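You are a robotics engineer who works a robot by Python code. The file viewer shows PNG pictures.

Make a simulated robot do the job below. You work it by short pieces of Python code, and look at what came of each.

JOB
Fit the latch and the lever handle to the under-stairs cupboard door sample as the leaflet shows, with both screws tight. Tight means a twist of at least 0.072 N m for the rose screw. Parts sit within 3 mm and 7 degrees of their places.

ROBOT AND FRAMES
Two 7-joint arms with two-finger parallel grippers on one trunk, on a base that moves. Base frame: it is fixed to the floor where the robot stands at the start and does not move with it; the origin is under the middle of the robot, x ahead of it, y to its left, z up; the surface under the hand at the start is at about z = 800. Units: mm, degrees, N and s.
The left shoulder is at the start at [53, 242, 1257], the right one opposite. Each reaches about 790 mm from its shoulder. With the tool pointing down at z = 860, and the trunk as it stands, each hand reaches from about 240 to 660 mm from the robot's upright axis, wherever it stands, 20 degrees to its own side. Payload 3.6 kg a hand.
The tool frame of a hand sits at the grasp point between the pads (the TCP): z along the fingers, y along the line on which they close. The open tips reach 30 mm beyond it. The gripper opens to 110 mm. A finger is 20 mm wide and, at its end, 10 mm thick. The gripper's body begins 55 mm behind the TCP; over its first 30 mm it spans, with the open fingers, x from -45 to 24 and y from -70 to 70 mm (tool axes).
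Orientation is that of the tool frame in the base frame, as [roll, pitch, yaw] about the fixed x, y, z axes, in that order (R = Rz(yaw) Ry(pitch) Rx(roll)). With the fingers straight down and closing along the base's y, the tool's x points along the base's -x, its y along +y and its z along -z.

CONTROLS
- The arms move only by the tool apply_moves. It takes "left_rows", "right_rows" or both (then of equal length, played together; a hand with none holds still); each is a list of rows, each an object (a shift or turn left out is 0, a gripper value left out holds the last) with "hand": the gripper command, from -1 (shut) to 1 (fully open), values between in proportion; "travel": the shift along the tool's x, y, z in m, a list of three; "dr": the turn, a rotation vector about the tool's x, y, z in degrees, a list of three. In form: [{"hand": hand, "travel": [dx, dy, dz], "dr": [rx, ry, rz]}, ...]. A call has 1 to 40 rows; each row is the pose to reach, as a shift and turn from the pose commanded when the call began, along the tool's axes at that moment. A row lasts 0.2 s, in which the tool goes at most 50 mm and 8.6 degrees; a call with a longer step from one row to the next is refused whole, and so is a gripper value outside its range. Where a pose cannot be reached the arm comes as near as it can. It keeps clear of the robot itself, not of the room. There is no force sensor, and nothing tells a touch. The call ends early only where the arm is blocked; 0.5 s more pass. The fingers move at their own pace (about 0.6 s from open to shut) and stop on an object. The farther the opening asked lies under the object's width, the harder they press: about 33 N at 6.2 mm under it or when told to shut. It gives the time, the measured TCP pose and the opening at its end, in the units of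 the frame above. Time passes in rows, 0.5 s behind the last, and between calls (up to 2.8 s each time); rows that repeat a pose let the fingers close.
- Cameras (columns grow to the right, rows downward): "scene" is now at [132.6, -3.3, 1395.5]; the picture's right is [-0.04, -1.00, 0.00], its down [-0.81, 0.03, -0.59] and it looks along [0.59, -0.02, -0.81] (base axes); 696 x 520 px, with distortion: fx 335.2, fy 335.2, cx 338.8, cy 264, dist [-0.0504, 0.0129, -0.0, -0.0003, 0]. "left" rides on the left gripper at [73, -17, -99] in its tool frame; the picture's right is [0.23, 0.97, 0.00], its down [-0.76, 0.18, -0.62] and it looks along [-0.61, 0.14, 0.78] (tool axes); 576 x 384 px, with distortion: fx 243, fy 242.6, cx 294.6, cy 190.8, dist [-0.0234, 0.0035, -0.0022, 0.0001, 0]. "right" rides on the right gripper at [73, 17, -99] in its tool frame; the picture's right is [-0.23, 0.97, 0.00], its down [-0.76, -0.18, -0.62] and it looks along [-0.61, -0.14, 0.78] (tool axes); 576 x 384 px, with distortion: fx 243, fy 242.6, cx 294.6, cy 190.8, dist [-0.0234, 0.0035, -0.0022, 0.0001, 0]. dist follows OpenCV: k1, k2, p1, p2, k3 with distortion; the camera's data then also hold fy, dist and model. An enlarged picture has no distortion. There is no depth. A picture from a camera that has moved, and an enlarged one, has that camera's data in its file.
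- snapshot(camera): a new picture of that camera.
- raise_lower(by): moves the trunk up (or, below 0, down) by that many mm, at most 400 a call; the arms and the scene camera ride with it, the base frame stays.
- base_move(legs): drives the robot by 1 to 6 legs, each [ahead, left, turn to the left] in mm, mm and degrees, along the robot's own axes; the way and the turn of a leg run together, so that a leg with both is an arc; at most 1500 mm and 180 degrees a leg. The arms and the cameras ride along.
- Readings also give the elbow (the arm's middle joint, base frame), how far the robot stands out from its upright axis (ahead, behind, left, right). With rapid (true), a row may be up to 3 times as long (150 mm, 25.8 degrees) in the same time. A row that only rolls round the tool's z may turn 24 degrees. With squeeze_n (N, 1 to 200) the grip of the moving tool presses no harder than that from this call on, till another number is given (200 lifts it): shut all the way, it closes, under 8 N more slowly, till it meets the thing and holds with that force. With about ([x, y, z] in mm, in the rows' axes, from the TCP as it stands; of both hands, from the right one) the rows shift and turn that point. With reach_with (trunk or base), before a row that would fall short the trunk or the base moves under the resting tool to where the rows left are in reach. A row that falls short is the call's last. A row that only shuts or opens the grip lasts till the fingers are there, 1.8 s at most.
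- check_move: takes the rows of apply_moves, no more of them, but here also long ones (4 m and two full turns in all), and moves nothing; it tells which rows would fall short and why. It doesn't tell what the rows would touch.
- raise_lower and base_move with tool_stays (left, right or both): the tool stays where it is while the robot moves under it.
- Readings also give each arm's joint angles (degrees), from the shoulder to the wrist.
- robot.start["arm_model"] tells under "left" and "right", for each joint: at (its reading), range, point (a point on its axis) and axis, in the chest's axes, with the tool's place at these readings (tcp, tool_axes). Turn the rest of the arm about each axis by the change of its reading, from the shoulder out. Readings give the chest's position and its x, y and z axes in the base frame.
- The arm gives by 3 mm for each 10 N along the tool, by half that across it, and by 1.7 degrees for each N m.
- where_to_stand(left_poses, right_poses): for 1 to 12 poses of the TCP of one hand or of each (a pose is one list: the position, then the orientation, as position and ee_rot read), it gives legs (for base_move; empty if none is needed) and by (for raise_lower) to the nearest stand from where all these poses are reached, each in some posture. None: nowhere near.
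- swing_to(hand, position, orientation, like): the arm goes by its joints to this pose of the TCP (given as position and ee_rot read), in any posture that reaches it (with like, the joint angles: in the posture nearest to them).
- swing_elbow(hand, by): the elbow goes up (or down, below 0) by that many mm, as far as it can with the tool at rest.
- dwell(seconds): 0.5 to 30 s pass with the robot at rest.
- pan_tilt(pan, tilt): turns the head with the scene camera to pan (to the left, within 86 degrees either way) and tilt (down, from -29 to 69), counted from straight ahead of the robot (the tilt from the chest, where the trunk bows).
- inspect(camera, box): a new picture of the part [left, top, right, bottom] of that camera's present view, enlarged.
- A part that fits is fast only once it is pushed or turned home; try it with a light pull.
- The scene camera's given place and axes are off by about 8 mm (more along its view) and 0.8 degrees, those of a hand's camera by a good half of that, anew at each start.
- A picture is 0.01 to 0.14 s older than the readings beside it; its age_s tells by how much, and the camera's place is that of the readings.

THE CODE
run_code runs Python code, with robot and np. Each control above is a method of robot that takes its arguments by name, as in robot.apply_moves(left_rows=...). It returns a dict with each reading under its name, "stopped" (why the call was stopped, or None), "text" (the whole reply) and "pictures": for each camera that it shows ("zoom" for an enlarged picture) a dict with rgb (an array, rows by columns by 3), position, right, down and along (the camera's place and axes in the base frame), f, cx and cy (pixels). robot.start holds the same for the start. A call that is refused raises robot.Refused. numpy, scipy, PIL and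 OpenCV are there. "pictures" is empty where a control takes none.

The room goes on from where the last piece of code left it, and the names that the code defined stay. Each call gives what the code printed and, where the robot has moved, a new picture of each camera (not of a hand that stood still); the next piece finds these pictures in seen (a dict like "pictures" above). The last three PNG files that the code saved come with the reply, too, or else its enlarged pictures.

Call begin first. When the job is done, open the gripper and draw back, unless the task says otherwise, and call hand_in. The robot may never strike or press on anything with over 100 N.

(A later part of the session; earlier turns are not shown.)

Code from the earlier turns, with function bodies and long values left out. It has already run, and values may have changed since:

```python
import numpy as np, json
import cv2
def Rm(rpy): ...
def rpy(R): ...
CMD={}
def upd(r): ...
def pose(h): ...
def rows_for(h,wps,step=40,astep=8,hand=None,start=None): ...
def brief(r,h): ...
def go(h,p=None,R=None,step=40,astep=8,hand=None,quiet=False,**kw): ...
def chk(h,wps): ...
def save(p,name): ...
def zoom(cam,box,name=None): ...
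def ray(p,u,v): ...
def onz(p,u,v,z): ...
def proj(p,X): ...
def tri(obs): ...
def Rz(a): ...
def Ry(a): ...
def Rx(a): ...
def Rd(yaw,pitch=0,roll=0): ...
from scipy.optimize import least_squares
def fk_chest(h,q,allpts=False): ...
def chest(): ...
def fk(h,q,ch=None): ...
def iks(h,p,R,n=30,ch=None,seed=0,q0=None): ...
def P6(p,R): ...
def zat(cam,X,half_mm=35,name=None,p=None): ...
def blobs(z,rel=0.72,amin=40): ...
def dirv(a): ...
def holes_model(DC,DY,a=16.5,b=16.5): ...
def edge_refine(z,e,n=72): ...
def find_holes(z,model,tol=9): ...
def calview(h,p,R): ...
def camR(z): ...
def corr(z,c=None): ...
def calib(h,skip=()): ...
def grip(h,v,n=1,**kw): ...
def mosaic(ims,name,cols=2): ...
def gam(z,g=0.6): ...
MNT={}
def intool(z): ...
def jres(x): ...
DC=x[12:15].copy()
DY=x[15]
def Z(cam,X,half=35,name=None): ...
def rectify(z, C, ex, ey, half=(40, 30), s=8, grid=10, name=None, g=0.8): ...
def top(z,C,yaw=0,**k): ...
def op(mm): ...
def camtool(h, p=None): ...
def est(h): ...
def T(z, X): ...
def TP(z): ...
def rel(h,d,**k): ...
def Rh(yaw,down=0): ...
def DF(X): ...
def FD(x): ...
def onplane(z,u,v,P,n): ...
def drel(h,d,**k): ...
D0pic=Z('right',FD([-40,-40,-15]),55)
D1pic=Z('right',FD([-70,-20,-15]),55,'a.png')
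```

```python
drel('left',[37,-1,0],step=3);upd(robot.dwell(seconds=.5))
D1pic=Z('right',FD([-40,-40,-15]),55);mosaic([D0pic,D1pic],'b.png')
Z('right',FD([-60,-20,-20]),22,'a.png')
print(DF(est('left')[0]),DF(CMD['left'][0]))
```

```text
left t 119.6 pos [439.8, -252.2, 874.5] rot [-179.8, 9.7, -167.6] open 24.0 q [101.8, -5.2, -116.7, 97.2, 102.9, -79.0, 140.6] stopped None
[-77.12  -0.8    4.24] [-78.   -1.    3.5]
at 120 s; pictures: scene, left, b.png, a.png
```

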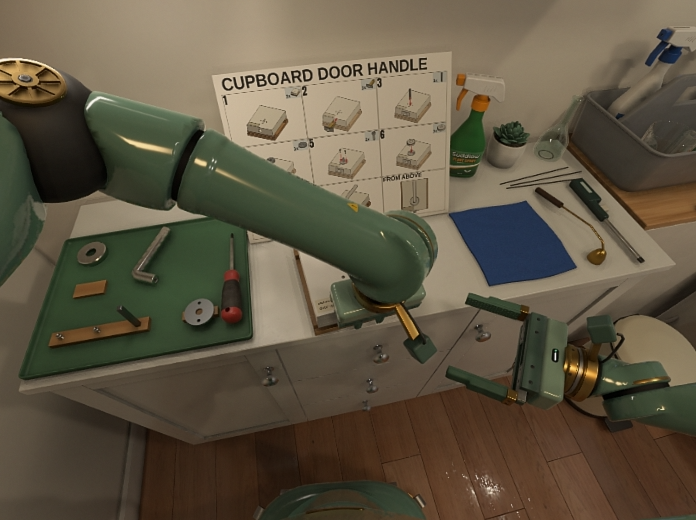

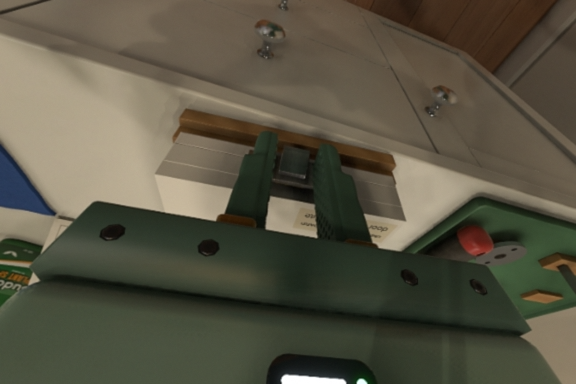

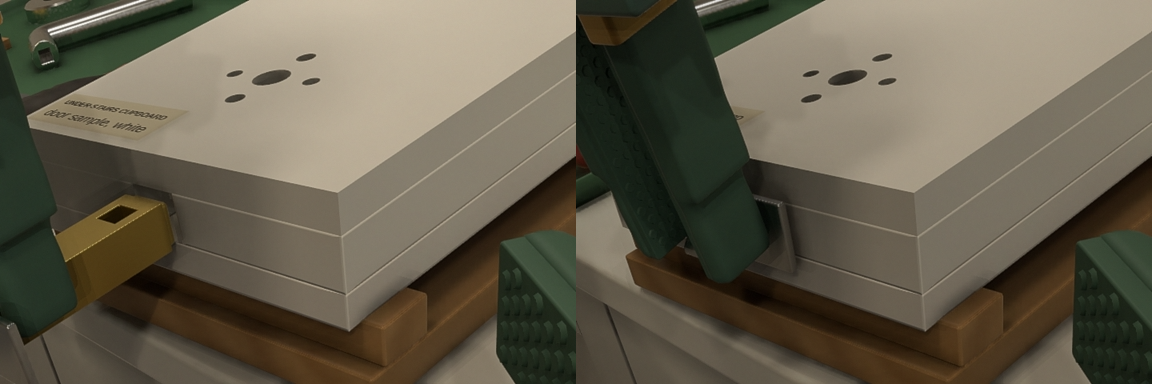

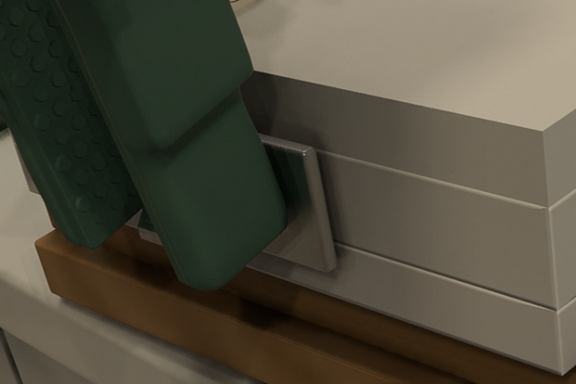

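```python
ims=[]
box=None
for i in range(4):
    drel('left',[1.5,0,0],step=1.5,quiet=True)
    z=Z('right',FD([-58,-38,-20]),20);ims.append(z)
    print(DF(pose('left')[0]),DF(CMD['left'][0]),z['cx'],z['cy'])
mosaic(ims,'a.png')
```

```text
[-75.2   -1.1    4.17] [-76.5  -1.    3.5] 129.9 668.7
[-75.19  -1.51   3.87] [-75.   -1.    3.5] 129.9 668.7
[-75.07  -1.43   3.67] [-73.5  -1.    3.5] 124.1 668.7
[-75.6   -1.52   3.07] [-72.   -1.    3.5] 123.8 663.4
at 122 s; pictures: scene, a.png
```

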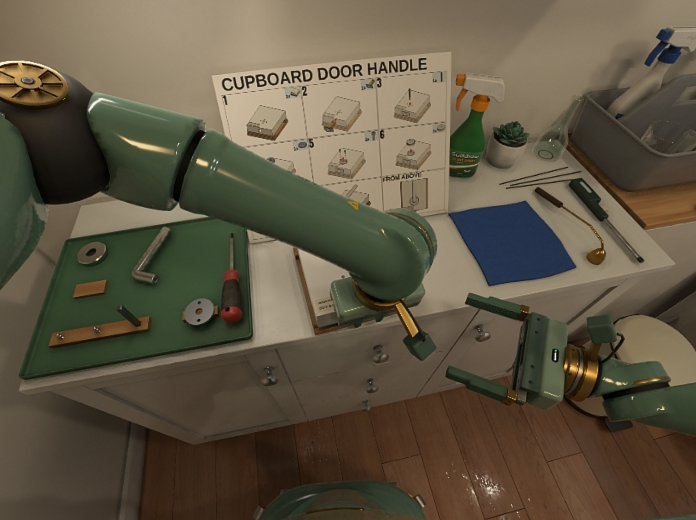

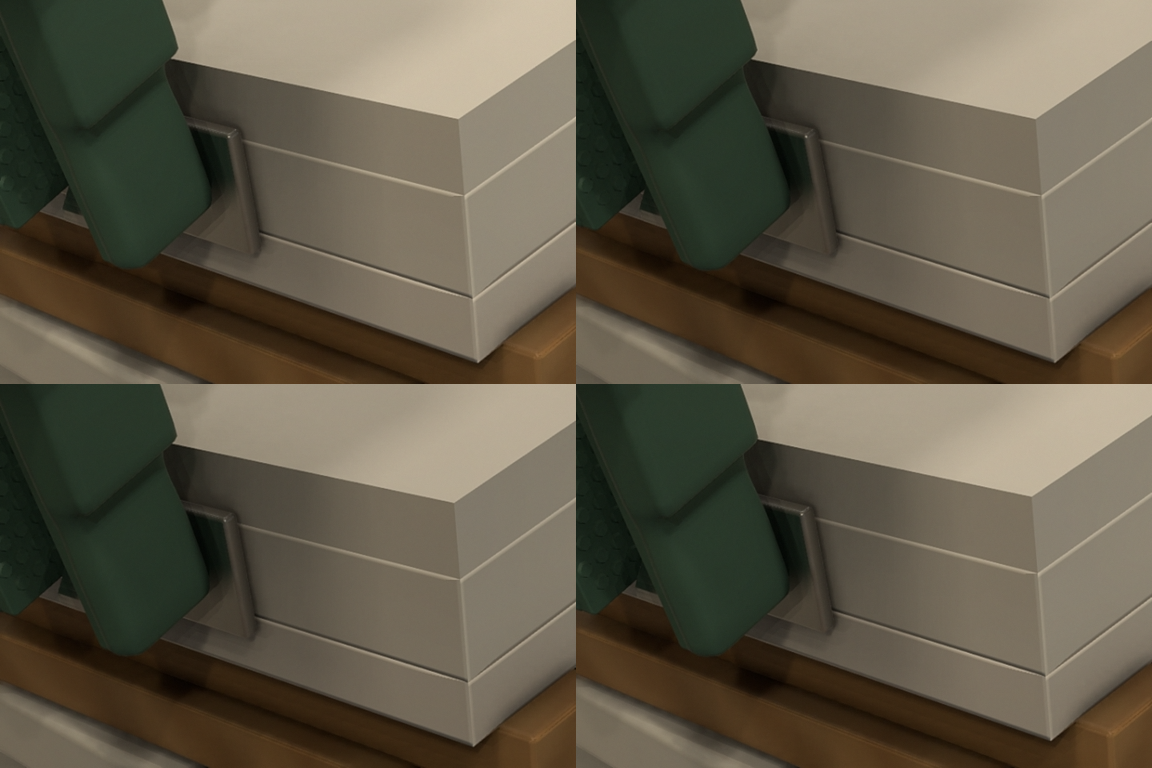

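```python
drel('left',[-25,0,0],step=5,quiet=True)
drel('left',[0,0,80],step=15,quiet=True,hand=op(60))
Z('right',FD([-58,0,-20]),25,'a.png')
# camera straight above the centre hole
tc=MNT['left'][0]
R=Rd(DY,-10);p=FD([0,0,170])-R@(tc+[-2,1,-1])
print(DF(p));go('left',p,R,step=20);upd(robot.dwell(seconds=.5))
E1=Z('left',DC,14,'b.png');print(DF(E1['position']))
R=Rd(DY,-10);p=FD([-57,0,170])-R@(tc+[-2,1,-1])
go('left',p,R,step=20);upd(robot.dwell(seconds=.5))
E2=Z('left',FD([-57,0,-10]),25,'c.png');print(DF(E2['position']))
```

```text
[53.06 15.86 59.26]
left t 127.2 pos [561.8, -207.8, 928.6] rot [-180.0, -9.9, -167.7] open 60.0 q [96.8, 1.3, -103.6, 62.8, 134.0, -96.3, 100.7] stopped None
[  0.62   0.24 167.23]
left t 128.7 pos [507.1, -220.9, 929.1] rot [-180.0, -9.9, -167.7] open 60.0 q [98.9, 4.2, -105.0, 78.7, 130.8, -91.1, 110.8] stopped None
[-56.21   0.22 170.13]
at 129 s; pictures: scene, left, a.png, b.png, c.png
```

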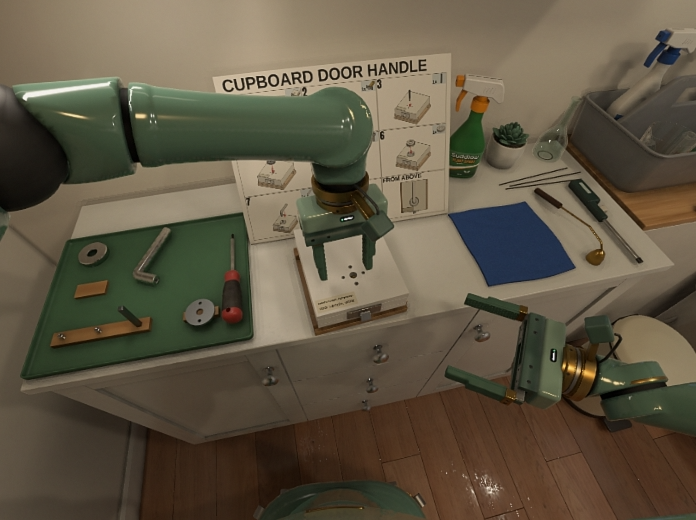

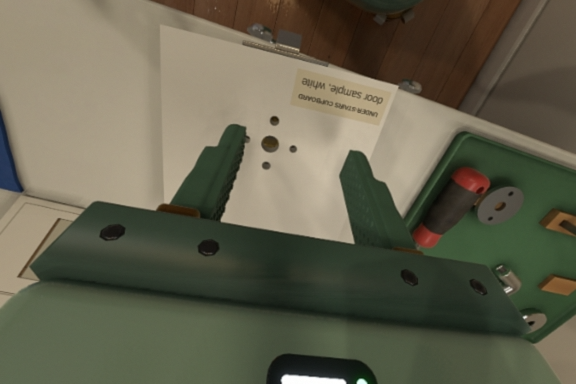

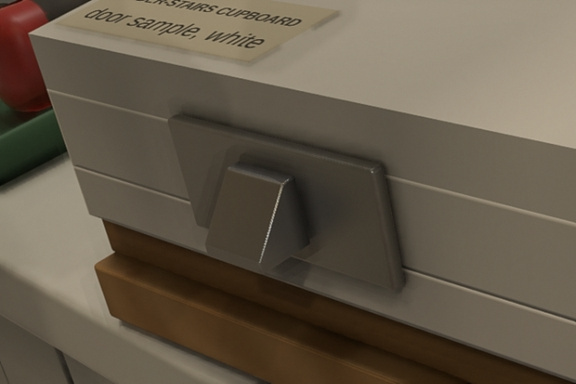

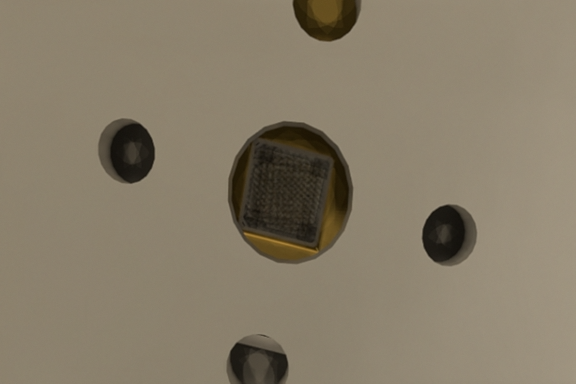

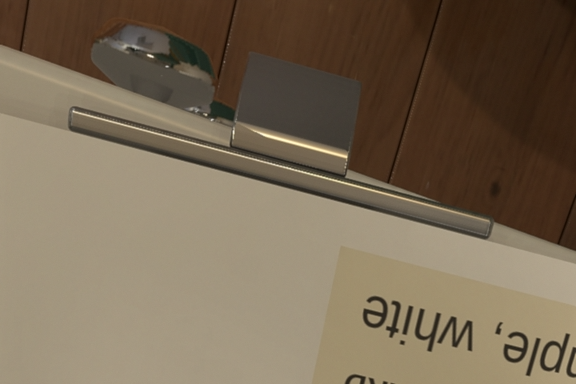

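```python
f=find_holes(E1,holes_model(DC,DY,17,17));print({i:DF(onz(E1,*v[0],DC[2])) for i,v in f.items()})
top(E1,FD([0,0,-13]),DY,half=(12,12),s=20,grid=2,name='c.png',g=0.6)
go('left',FD([-57,0,130]),Rd(DY),step=20,quiet=True)
go('left',[470,130,1000],Rd(8.5),step=30,quiet=True,hand=op(80))
go('left',[490,135,945],Rd(8.5),step=12);upd(robot.dwell(seconds=.5))
A1=Z('left',[476,138,845],42,'a.png')
go('left',[490,150,945],Rd(85),step=12);upd(robot.dwell(seconds=.5))
A2=Z('left',[476,138,845],42,'b.png')
```

```text
{1: array([16.77,  0.31,  0.  ]), 3: array([ 0.08, 17.23,  0.  ]), 0: array([0.11, 0.36, 0.  ]), 4: array([  0.1 , -16.53,   0.  ])}
left t 134.9 pos [491.7, 136.7, 943.2] rot [-179.8, 0.0, -171.4] open 79.9 q [106.9, 65.0, -109.9, 112.5, 116.2, -92.3, 83.3] stopped None
left t 137.8 pos [490.6, 150.0, 944.6] rot [179.8, -0.1, -94.9] open 79.9 q [111.3, 65.6, -116.4, 111.5, 116.2, -88.9, 155.9] stopped None
at 138 s; pictures: scene, left, c.png, a.png, b.png
```

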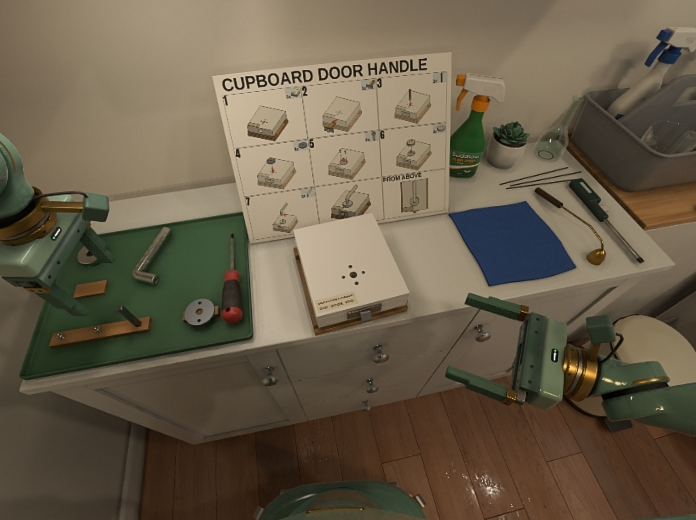

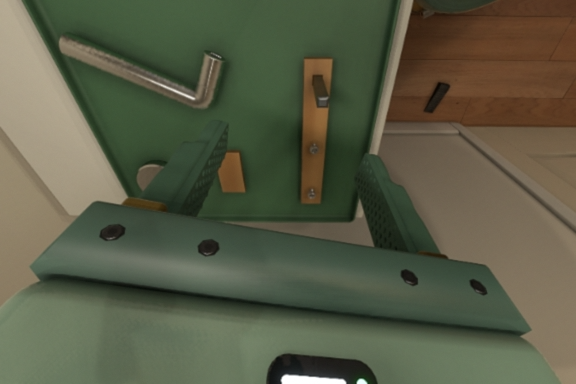

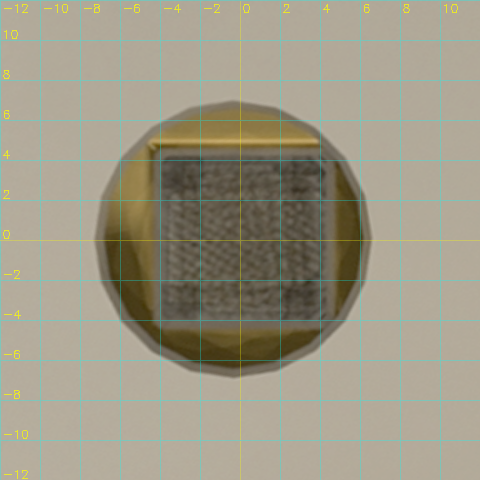

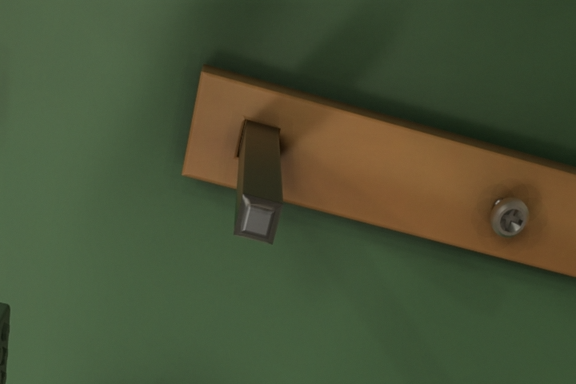

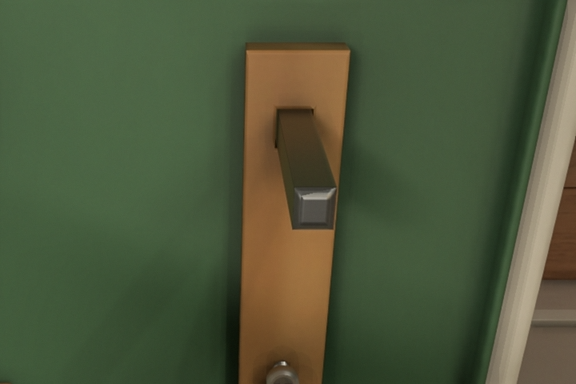

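```python
ST,e=tri([(A1,257,220),(A2,314,211)]);print('top',ST,e)
for k,(a,b) in dict(rackA=((202,70),(350,51)),rackB=((183,175),(246,51)),base=((245,121),(313,110)),sh=((243,194),(336,188)),sh2=((234,235),(294,188)),sh3=((273,243),(292,229))).items(): print(k,tri([(A1,*a),(A2,*b)]))
mosaic([top(A1,ST,8.5,half=(12,12),s=20,grid=2,g=0.6),top(A2,ST,8.5,half=(12,12),s=20,grid=2,g=0.6),top(A1,[ST[0],ST[1],812],8.5,half=(12,12),s=20,grid=2,g=0.6),top(A2,[ST[0],ST[1],812],8.5,half=(12,12),s=20,grid=2,g=0.6)],'a.png')
```

```text
top [474.52 130.65 877.51] [0.15, 0.15]
rackA (array([465.1 , 112.62, 818.43]), [0.02, 0.02])
rackB (array([488.55, 116.06, 818.38]), [0.09, 0.09])
base (array([471.06, 125.7 , 820.07]), [0.05, 0.05])
sh (array([471.31, 126.39, 876.59]), [0.01, 0.01])
sh2 (array([478.99, 127.56, 876.52]), [0.06, 0.06])
sh3 (array([477.78, 135.2 , 875.96]), [0.01, 0.01])
at 138 s; pictures: a.png
```

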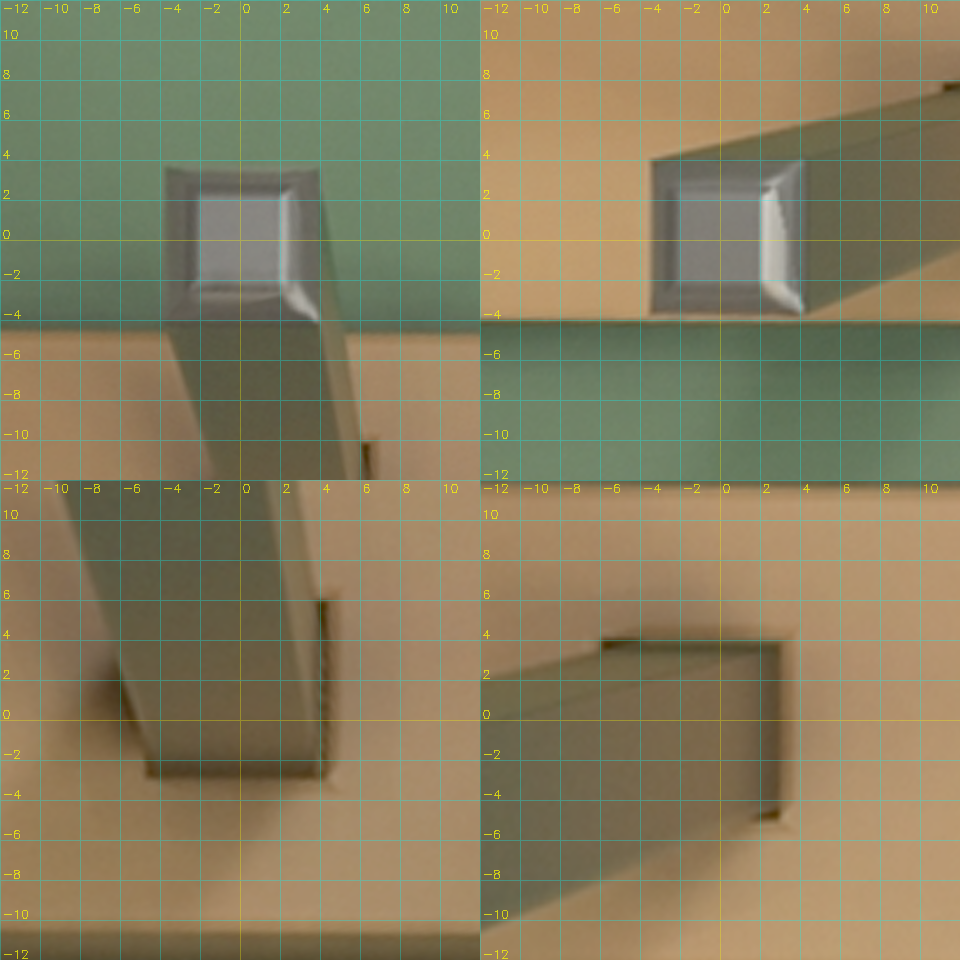

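```python
go('left',[ST[0],ST[1],940],Rd(8.5),step=12,hand=op(26),quiet=True)
go('left',[ST[0],ST[1],890],step=5);upd(robot.dwell(seconds=.5))
B1=Z('left',ST,14,'a.png');tp,tR=TP(B1);print(tp,rpy(tR))
top(B1,ST,8.5,half=(12,12),s=20,grid=2,g=0.6,name='b.png');
```

```text
left t 143.2 pos [474.6, 130.7, 889.1] rot [179.8, -0.2, -171.3] open 26.2 q [97.7, 64.2, -110.6, 113.2, 105.5, -84.3, 83.5] stopped None
[475.67 131.91 888.29] [ 179.83   -0.09 -171.25]
at 144 s; pictures: scene, left, a.png, b.png
```

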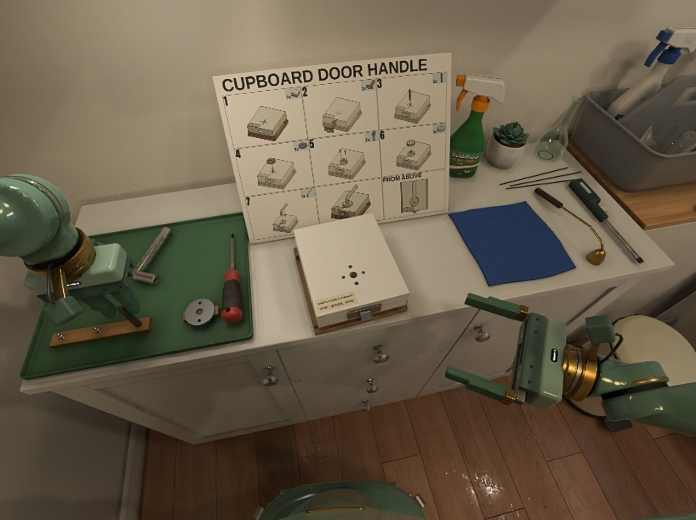

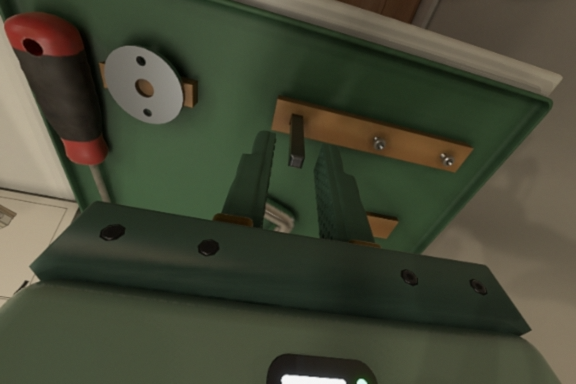

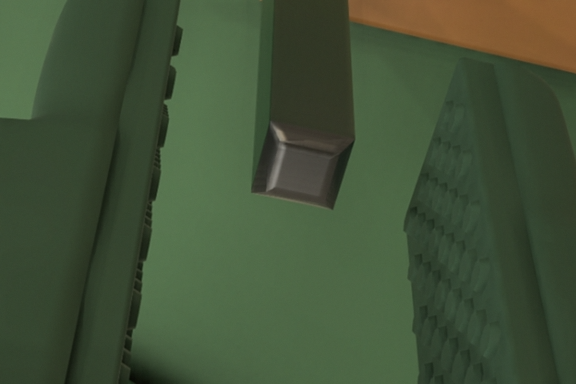

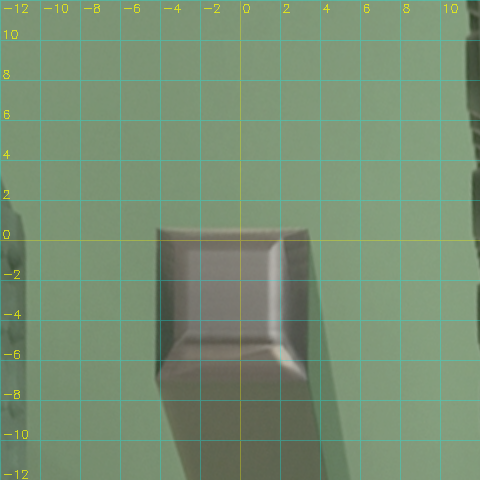

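```python
rel('left',Rz(8.5)@[-2,-0.4,0],step=2,quiet=True)
grip('left',-1,squeeze_n=33);upd(robot.dwell(seconds=.5))
B1=Z('left',ST-[0,0,25],30,'a.png');print(TP(B1)[0])
rel('left',[0,0,24],step=3)
rel('left',[0,0,86],step=15);upd(robot.dwell(seconds=.5))
tp,tR=pose('left');B2=Z('left',tp+tR@[0,0,45],35,'b.png')
```

```text
left opening 7.0 None
[472.43 130.13 889.11]
left t 147.5 pos [473.1, 130.5, 913.7] rot [179.8, -0.2, -171.3] open 7.0 q [100.8, 65.5, -109.7, 115.3, 109.2, -88.2, 85.1] stopped None
left t 149.1 pos [472.4, 129.0, 1000.6] rot [179.8, -0.2, -171.3] open 7.0 q [112.0, 66.9, -107.4, 117.6, 123.9, -100.8, 89.6] stopped None
at 150 s; pictures: scene, left, a.png, b.png
```

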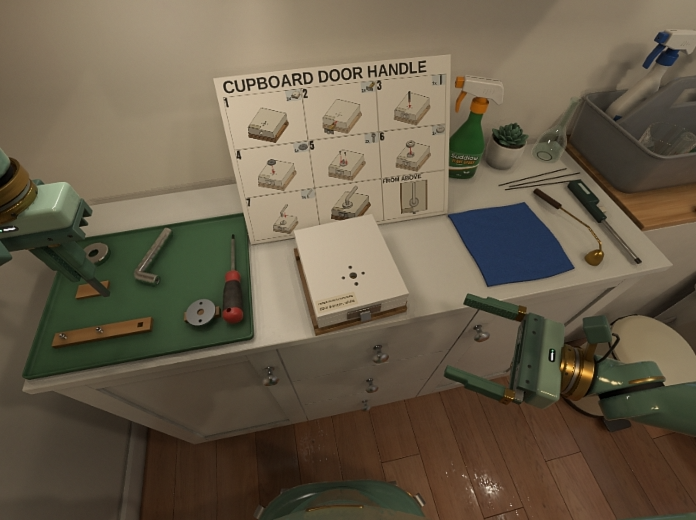

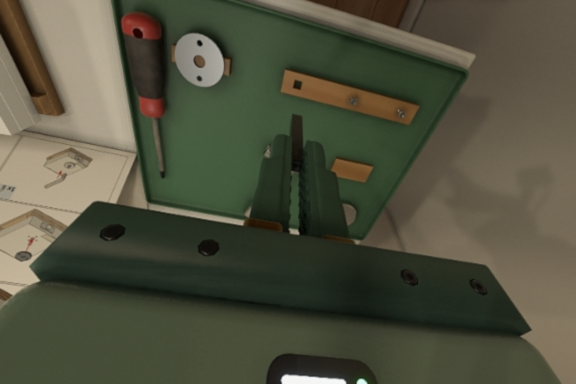

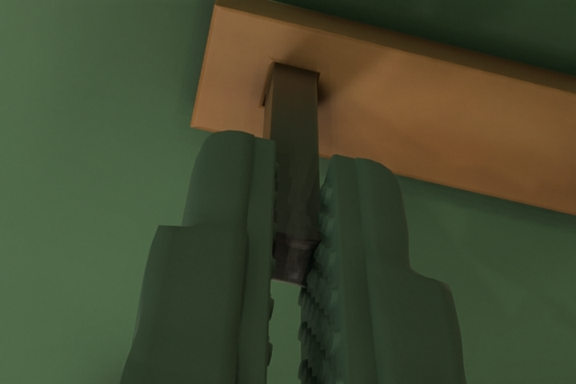

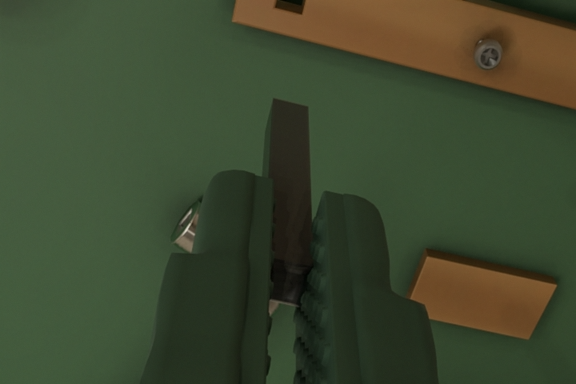

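```python
go('left',FD([0,0,135]),Rd(DY),step=25)
PO=FD([-20,-150,40]);RO=Rh(DY+82,5)
chk('right',[([385,-410,910],Rh(62,5)),(PO,RO)])
go('right',[385,-410,910],Rh(66,5),step=15)
r=go('right',PO,RO,step=15,astep=4);print(r['right_elbow'])
go('left',FD([0,0,96]),step=8);upd(robot.dwell(seconds=.5))
C1=Z('right',FD([0,0,25]),45,'a.png');C2=Z('left',FD([0,0,10]),28,'b.png')
```

```text
left t 153.0 pos [516.8, -233.4, 1004.0] rot [-179.8, 0.1, -167.7] open 7.0 q [109.1, 2.6, -104.0, 83.0, 130.8, -93.4, 118.0] stopped None
every row is in reach
right t 153.7 pos [383.2, -411.8, 910.8] rot [179.2, -84.9, 66.9] open 109.8 q [12.0, 79.5, -55.7, 118.5, 6.6, 41.0, -165.3] stopped None
right t 156.2 pos [525.4, -386.6, 912.9] rot [-178.5, -85.3, 93.2] open 109.8 q [53.7, 49.6, -69.6, 73.0, -45.1, 84.9, -135.9] stopped None
[286.6, -651.2, 1043.6]
left t 157.7 pos [515.7, -232.0, 965.5] rot [-179.8, 0.1, -167.7] open 7.0 q [104.9, 2.3, -105.9, 83.1, 125.3, -89.8, 117.6] stopped None
at 158 s; pictures: scene, right, left, a.png, b.png
```

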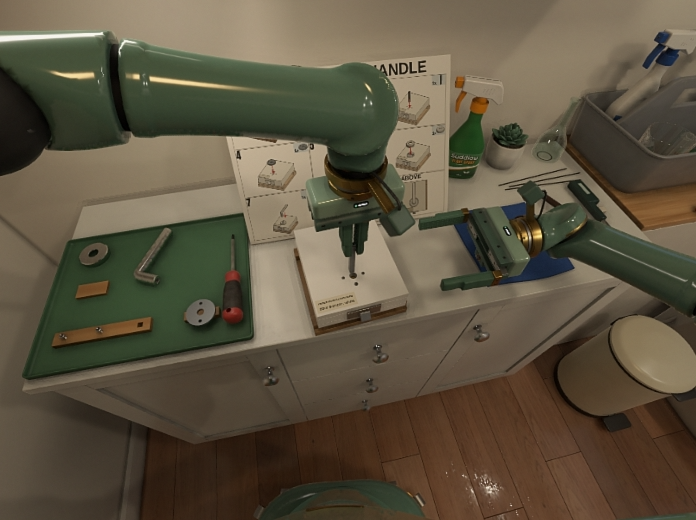

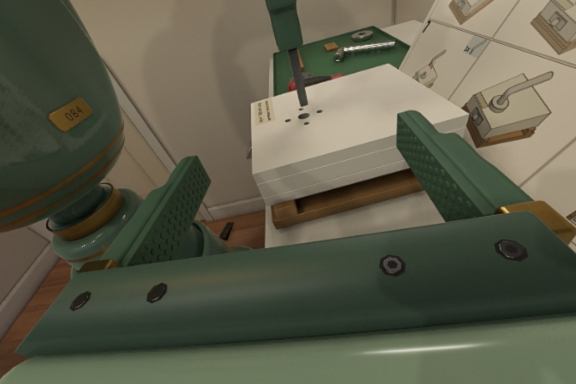

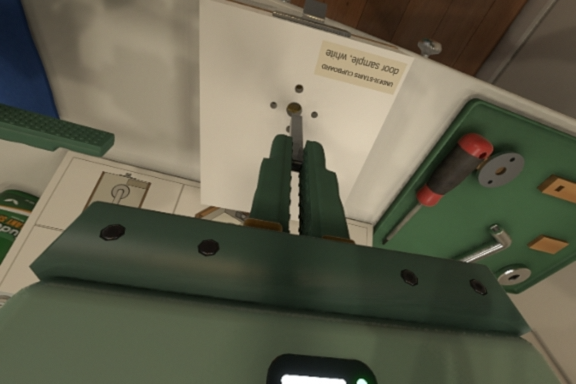

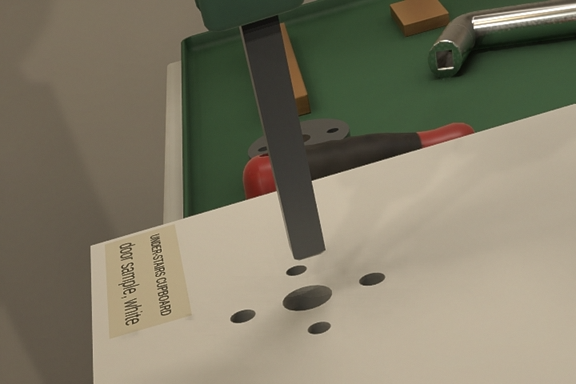

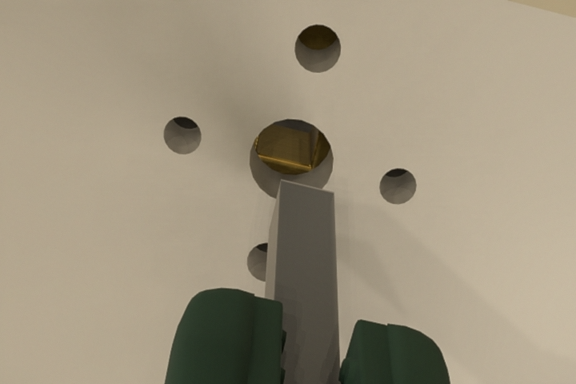

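```python
def anchor(z,pairs,sig=0.1,quiet=True):
    def res(x):
        zz=dict(z);zz['position']=z['position']+x;out=[]
        for uv,X in pairs:
            d=(np.array(X)-zz['position'])@z['along'];out+=list((proj(zz,X)-uv)*d/z['f']/sig)
        return np.r_[out,x/1.0]
    s=least_squares(res,np.zeros(3));zz=dict(z);zz['position']=z['position']+s.x
    if not quiet: print('anchor shift',s.x,'rms',np.sqrt(np.mean(s.fun[:-3]**2))*sig)
    return zz
def auto_anchor(z,use=range(5),model=None,quiet=False):
    m=model or holes_model(DC,DY,17,17);pairs={};RAD=[6.3,3.25,3.25,2.75,2.75]
    for rel_ in(0.85,0.78,0.7):
        for b in blobs(z,rel_,25):
            pts=edge_refine(z,cv2.fitEllipse(b[4]))
            if len(pts)<50: continue
            P=np.array([onz(z,u,v,m[0][2])[:2] for u,v in pts])
            s=np.linalg.lstsq(np.c_[2*P,np.ones(len(P))],(P**2).sum(1),rcond=None)[0];c=s[:2];rad=np.sqrt(s[2]+c@c);rms=np.std(np.linalg.norm(P-c,axis=1))
            for i in use:
                if i not in pairs and np.linalg.norm(c-m[i][:2])<6 and abs(rad-RAD[i])<0.35 and rms<0.22: pairs[i]=(proj(z,np.r_[c,m[0][2]]),m[i])
    if not quiet: print(z['cam'],'holes',sorted(pairs),end=' ')
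    if not pairs: print('NO ANCHOR');return z
    return anchor(z,list(pairs.values()),quiet=quiet)
C1a=auto_anchor(C1);C2a=auto_anchor(C2)
U,V,W=dirv(DY),dirv(DY+90),np.array([0,0,1.])
for v0 in(-4,-2,0):
    print(v0,[DF(onplane(C1a,u,v,FD([0,v0,0]),V)) for u,v in((293,254),(325,249),(243,26),(278,17))])
print([DF(onplane(C2a,u,v,FD([-4,0,0]),U)) for u,v in((281,180),(334,193),(339,340))])
```

```text
right holes [0, 1, 2, 3, 4] anchor shift [0.85 0.44 1.45] rms 0.024517940354991226
left holes [2, 3, 4] anchor shift [0.77 0.33 1.22] rms 0.02872337805290682
-4 [array([-1.32, -4.  , 13.74]), array([ 6.48, -4.  , 12.7 ]), array([-1.18, -4.  , 63.91]), array([ 6.3 , -4.  , 63.63])]
-2 [array([-1.17, -2.  , 12.85]), array([ 6.7 , -2.  , 11.81]), array([-1.03, -2.  , 63.46]), array([ 6.51, -2.  , 63.18])]
0 [array([-1.03, -0.  , 11.97]), array([ 6.91, -0.  , 10.92]), array([-0.89,  0.  , 63.01]), array([ 6.72,  0.  , 62.73])]
[array([-4.  , -2.  , 19.42]), array([-4.  ,  5.61, 19.64]), array([-4.  ,  5.77, 63.55])]
at 158 s; pictures: none, as the robot has not moved
```

```python
drel('left',[-2.7,-2.5,-9],step=2.5);upd(robot.dwell(seconds=.5))
C1=Z('right',FD([0,0,10]),28,'a.png');C2=Z('left',FD([0,0,5]),24,'b.png')
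C1a=auto_anchor(C1);C2a=auto_anchor(C2)
mosaic([rectify(C1a,FD([0,-4,10]),U,W,half=(10,20),s=16,grid=2),rectify(C2a,FD([-4,0,10]),-V,W,half=(10,20),s=16,grid=2)],'c.png')
```

```text
left t 159.3 pos [513.6, -237.2, 956.6] rot [-179.8, 0.1, -167.8] open 7.0 q [103.8, 1.4, -106.3, 82.4, 124.2, -89.1, 117.6] stopped None
right holes [1, 2, 4] anchor shift [0.77 0.52 1.39] rms 0.02510253279208402
left holes [2, 3, 4] anchor shift [0.32 0.26 0.87] rms 0.024743417951308223
at 160 s; pictures: scene, left, a.png, b.png, c.png
```

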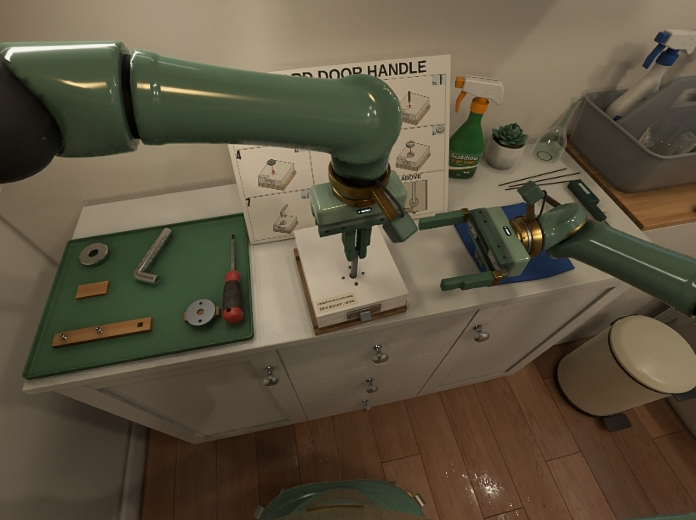

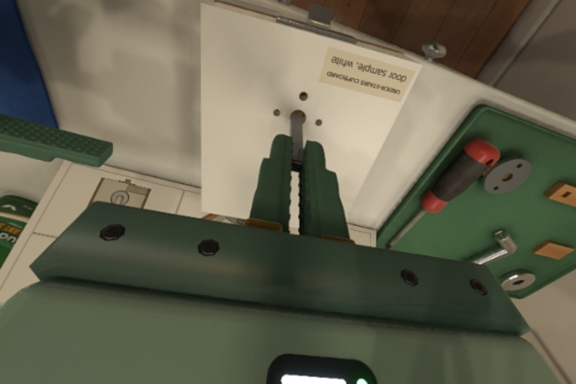

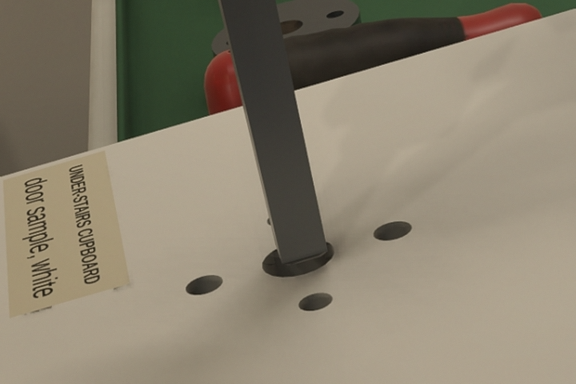

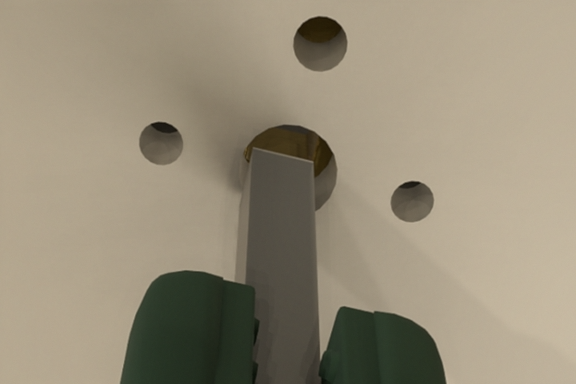

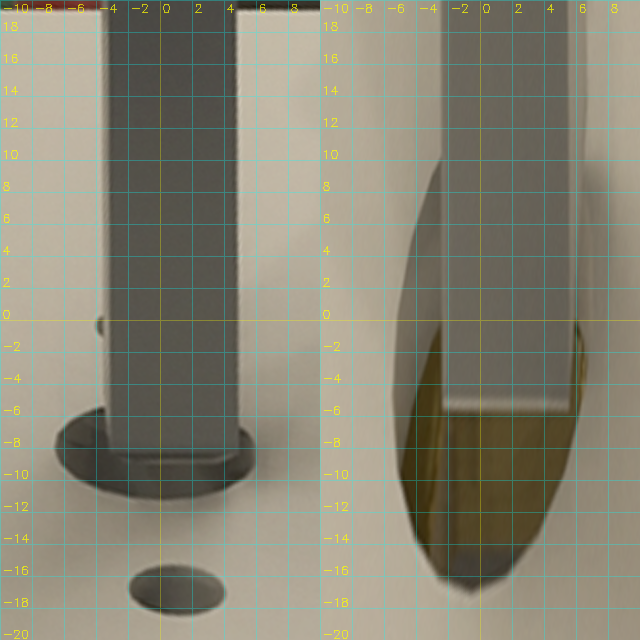

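```python
drel('left',[-0.8,1.4,0],step=1,quiet=True)
drel('left',[0,0,-10],step=2);upd(robot.dwell(seconds=.5))
def two(c=(0,0,10),off=4,half=(10,20),name='c.png',use=range(5),s=16):
    global C1a,C2a
    C1a=auto_anchor(Z('right',FD(c),28),use);C2a=auto_anchor(Z('left',FD(c),26),use)
    mosaic([rectify(C1a,FD(np.array(c)+[0,-off,0]),U,W,half=half,s=s,grid=2),rectify(C2a,FD(np.array(c)+[-off,0,0]),-V,W,half=half,s=s,grid=2)],name)
two()
```

```text
left t 162.1 pos [513.2, -236.0, 946.5] rot [-179.8, 0.1, -167.8] open 7.0 q [102.9, 1.6, -106.8, 82.6, 122.9, -88.2, 117.6] stopped None
right holes [1, 2, 4] anchor shift [0.78 0.5  1.4 ] rms 0.025267899250929617
left holes [2, 3, 4] anchor shift [-0.9  -0.4  -0.16] rms 0.009148004725129269
at 163 s; pictures: scene, left, c.png
```

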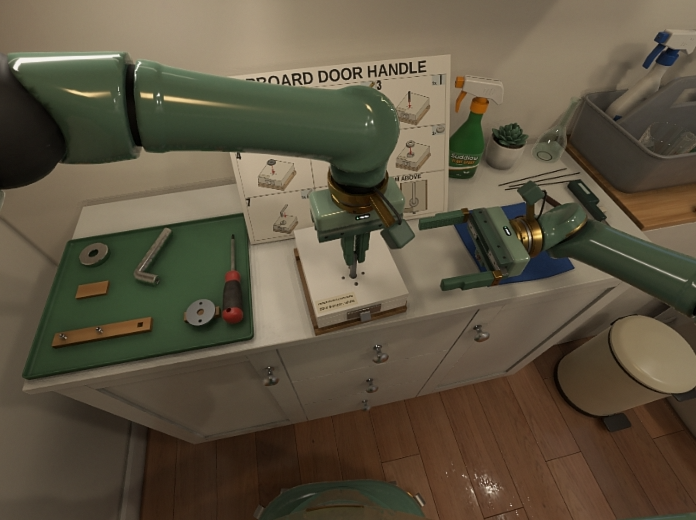

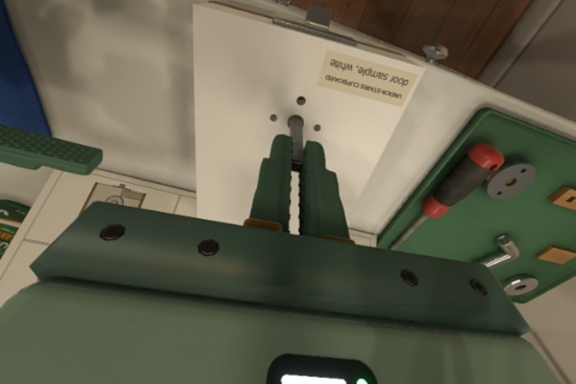

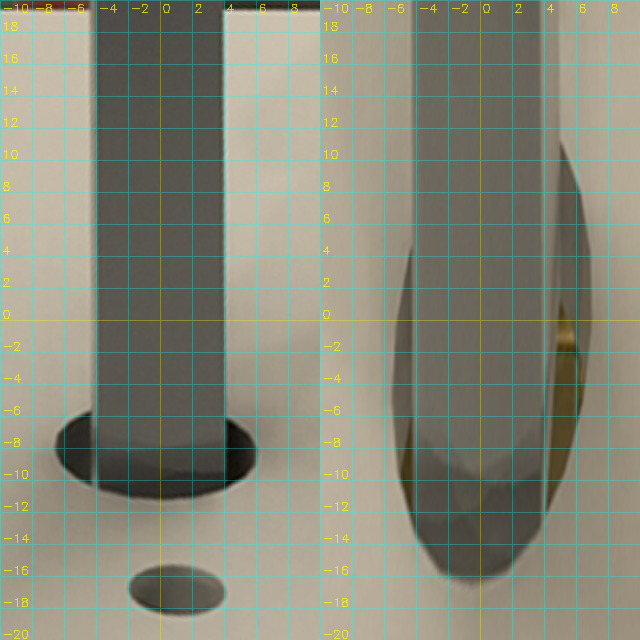

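```python
def descend(h,total,dz,lag=2.2,step=2,show=True):
    e0=pose(h)[0][2]-CMD[h][0][2];done=0
    while done<total-1e-6:
        d=min(dz,total-done);r=rel(h,[0,0,-d],step=step,quiet=True);done+=d
        e=pose(h)[0][2]-CMD[h][0][2]-e0
        if show: print('cmd',DF(CMD[h][0]),'meas',DF(pose(h)[0]),'lag',round(e,1),'open',r[h+'_opening'])
        if e>lag or r['stopped']: return True
    return False
print(descend('left',32,4))
Z('right',FD([0,0,15]),35,'a.png');Z('left',FD([0,0,10]),26,'b.png');
```

```text
cmd [-3.5 -1.1 73. ] meas [-2.05 -0.86 71.97] lag -0.7 open 7.0
cmd [-3.5 -1.1 69. ] meas [-0.36 -0.61 68.57] lag -0.1 open 7.0
cmd [-3.5 -1.1 65. ] meas [-0.48  0.23 64.97] lag 0.3 open 7.0
cmd [-3.5 -1.1 61. ] meas [-0.74 -2.37 60.07] lag -0.6 open 7.0
cmd [-3.5 -1.1 57. ] meas [-1.85 -1.82 55.97] lag -0.7 open 7.0
cmd [-3.5 -1.1 53. ] meas [-3.33 -0.17 50.67] lag -2.0 open 7.0
cmd [-3.5 -1.1 49. ] meas [-1.31 -2.15 47.37] lag -1.3 open 7.0
cmd [-3.5 -1.1 45. ] meas [-2.09 -1.05 44.37] lag -0.3 open 7.0
False
at 168 s; pictures: scene, left, a.png, b.png
```

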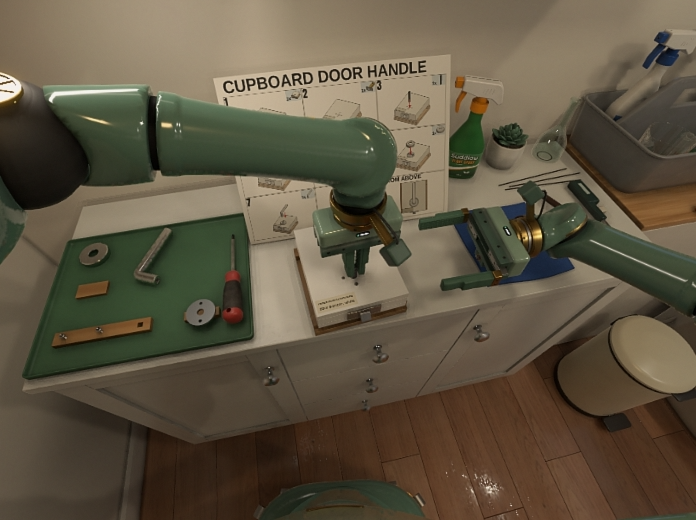

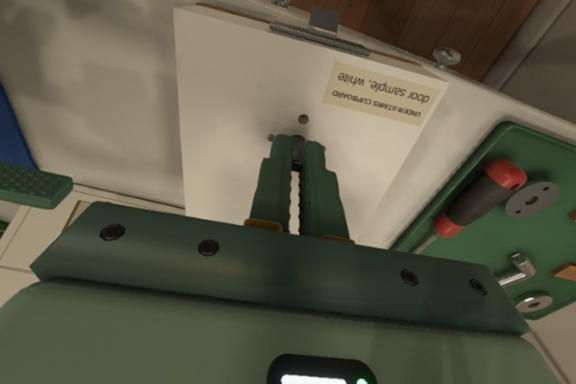

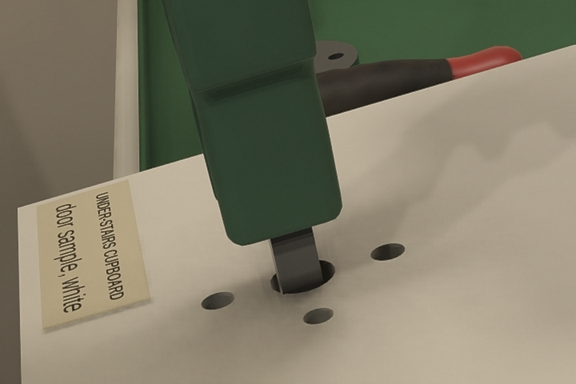

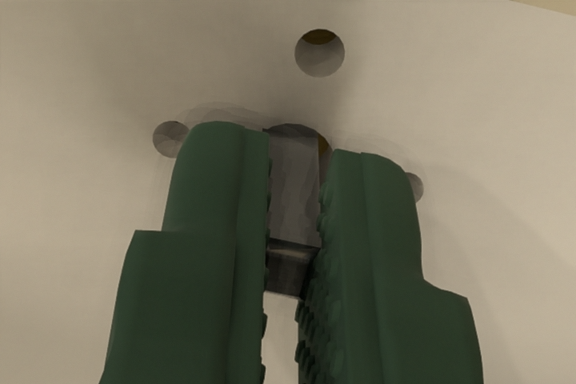

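```python
def sideview(c=(0,-13,20),half=(25,25),s=8,use=range(5),anch=None):
    z=Z('right',FD(c),35)
    if anch is None: z=auto_anchor(z,use,quiet=True)
    else: z=dict(z);z['position']=z['position']+anch
    return rectify(z,FD(c),U,W,half=half,s=s,grid=0)
def track(im,tpl):
    r=cv2.matchTemplate(cv2.cvtColor(im,cv2.COLOR_RGB2GRAY),cv2.cvtColor(tpl,cv2.COLOR_RGB2GRAY),cv2.TM_CCOEFF_NORMED);_,m,_,l=cv2.minMaxLoc(r);return np.array(l),m
AN=np.array([0.78,0.5,1.4])
im0=sideview(anch=AN);tpl=im0[60:250,90:310];l0,_=track(im0,tpl);z0=CMD['left'][0][2];ims=[im0]
for i in range(6):
    rel('left',[0,0,-2],step=2,quiet=True);im=sideview(anch=AN);l,m=track(im,tpl);moved=(l-l0)[1]/8;ims.append(im)
    print(DF(CMD['left'][0]),DF(pose('left')[0]),'cmd',z0-CMD['left'][0][2],'moved',moved,round(m,2))
    if z0-CMD['left'][0][2]-moved>3: break
mosaic([ims[0],ims[-1]],'a.png');Z('left',FD([0,0,10]),26,'b.png');
```

```text
[-3.5 -1.1 43. ] [-2.   -1.07 44.07] cmd 2.0 moved 0.0 0.99
[-3.5 -1.1 41. ] [-1.97 -0.98 44.07] cmd 4.0 moved 0.25 0.99
at 169 s; pictures: scene, a.png, b.png
```

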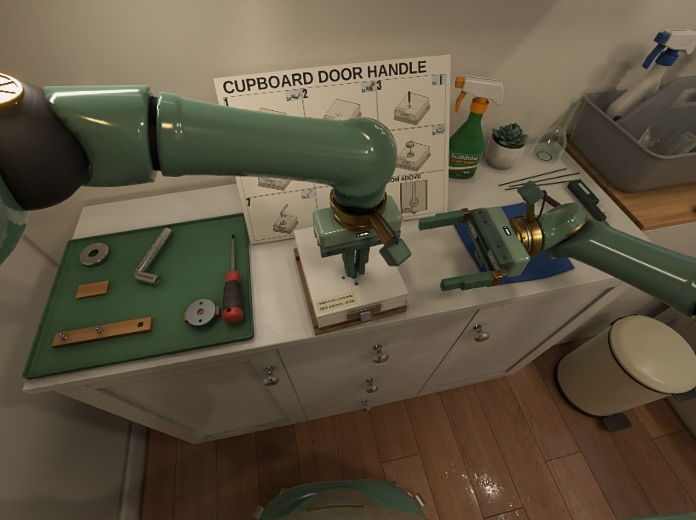

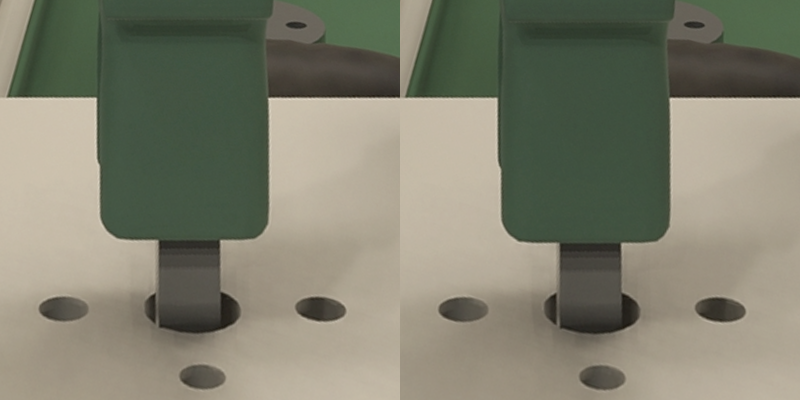

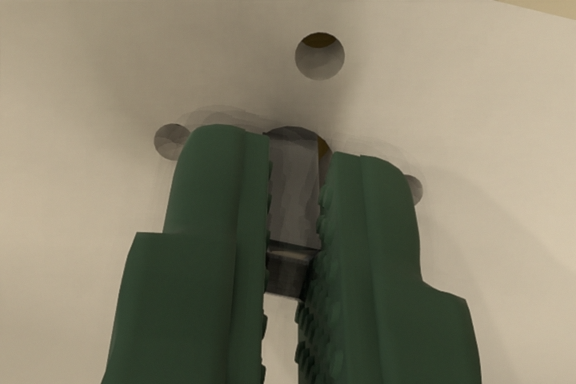

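```python
rel('left',[0,0,-2],step=2,quiet=True);im=sideview(anch=AN);l,m=track(im,tpl);print((l-l0)/8)
rel('left',[0,0,4.5],step=2,quiet=True)
grip('left',op(30))
rel('left',[0,0,45],step=8,quiet=True);upd(robot.dwell(seconds=.5))
two(c=(0,0,18),half=(12,22),s=14)
rel('left',[0,0,40],step=15,quiet=True)
go('left',[490,30,1000],Rd(8.5),step=30,hand=op(80),quiet=True)
go('left',[505,30,915],Rd(8.5),step=12);upd(robot.dwell(seconds=.5))
A1=Z('left',[492,30,820],42,'a.png')
go('left',[480,40,925],Rd(75,20),step=12);upd(robot.dwell(seconds=.5))
A2=Z('left',[492,30,820],42,'b.png')
```

```text
[-0.62 -0.5 ]
left opening 29.6 None
right holes [1, 2, 4] anchor shift [ 1.16 -0.4  -0.76] rms 0.018803242672982657
left holes [2, 3, 4] anchor shift [-0.17 -0.11  0.9 ] rms 0.030691291398324046
left t 179.0 pos [506.2, 30.3, 913.8] rot [-180.0, 0.1, -171.3] open 80.0 q [98.9, 46.9, -108.2, 108.8, 110.2, -87.1, 96.8] stopped None
left t 181.8 pos [482.3, 41.0, 925.7] rot [179.3, 19.2, -108.3] open 80.0 q [128.0, 23.0, -146.5, 117.1, 108.2, -67.9, 172.8] stopped None
at 182 s; pictures: scene, left, c.png, a.png, b.png
```

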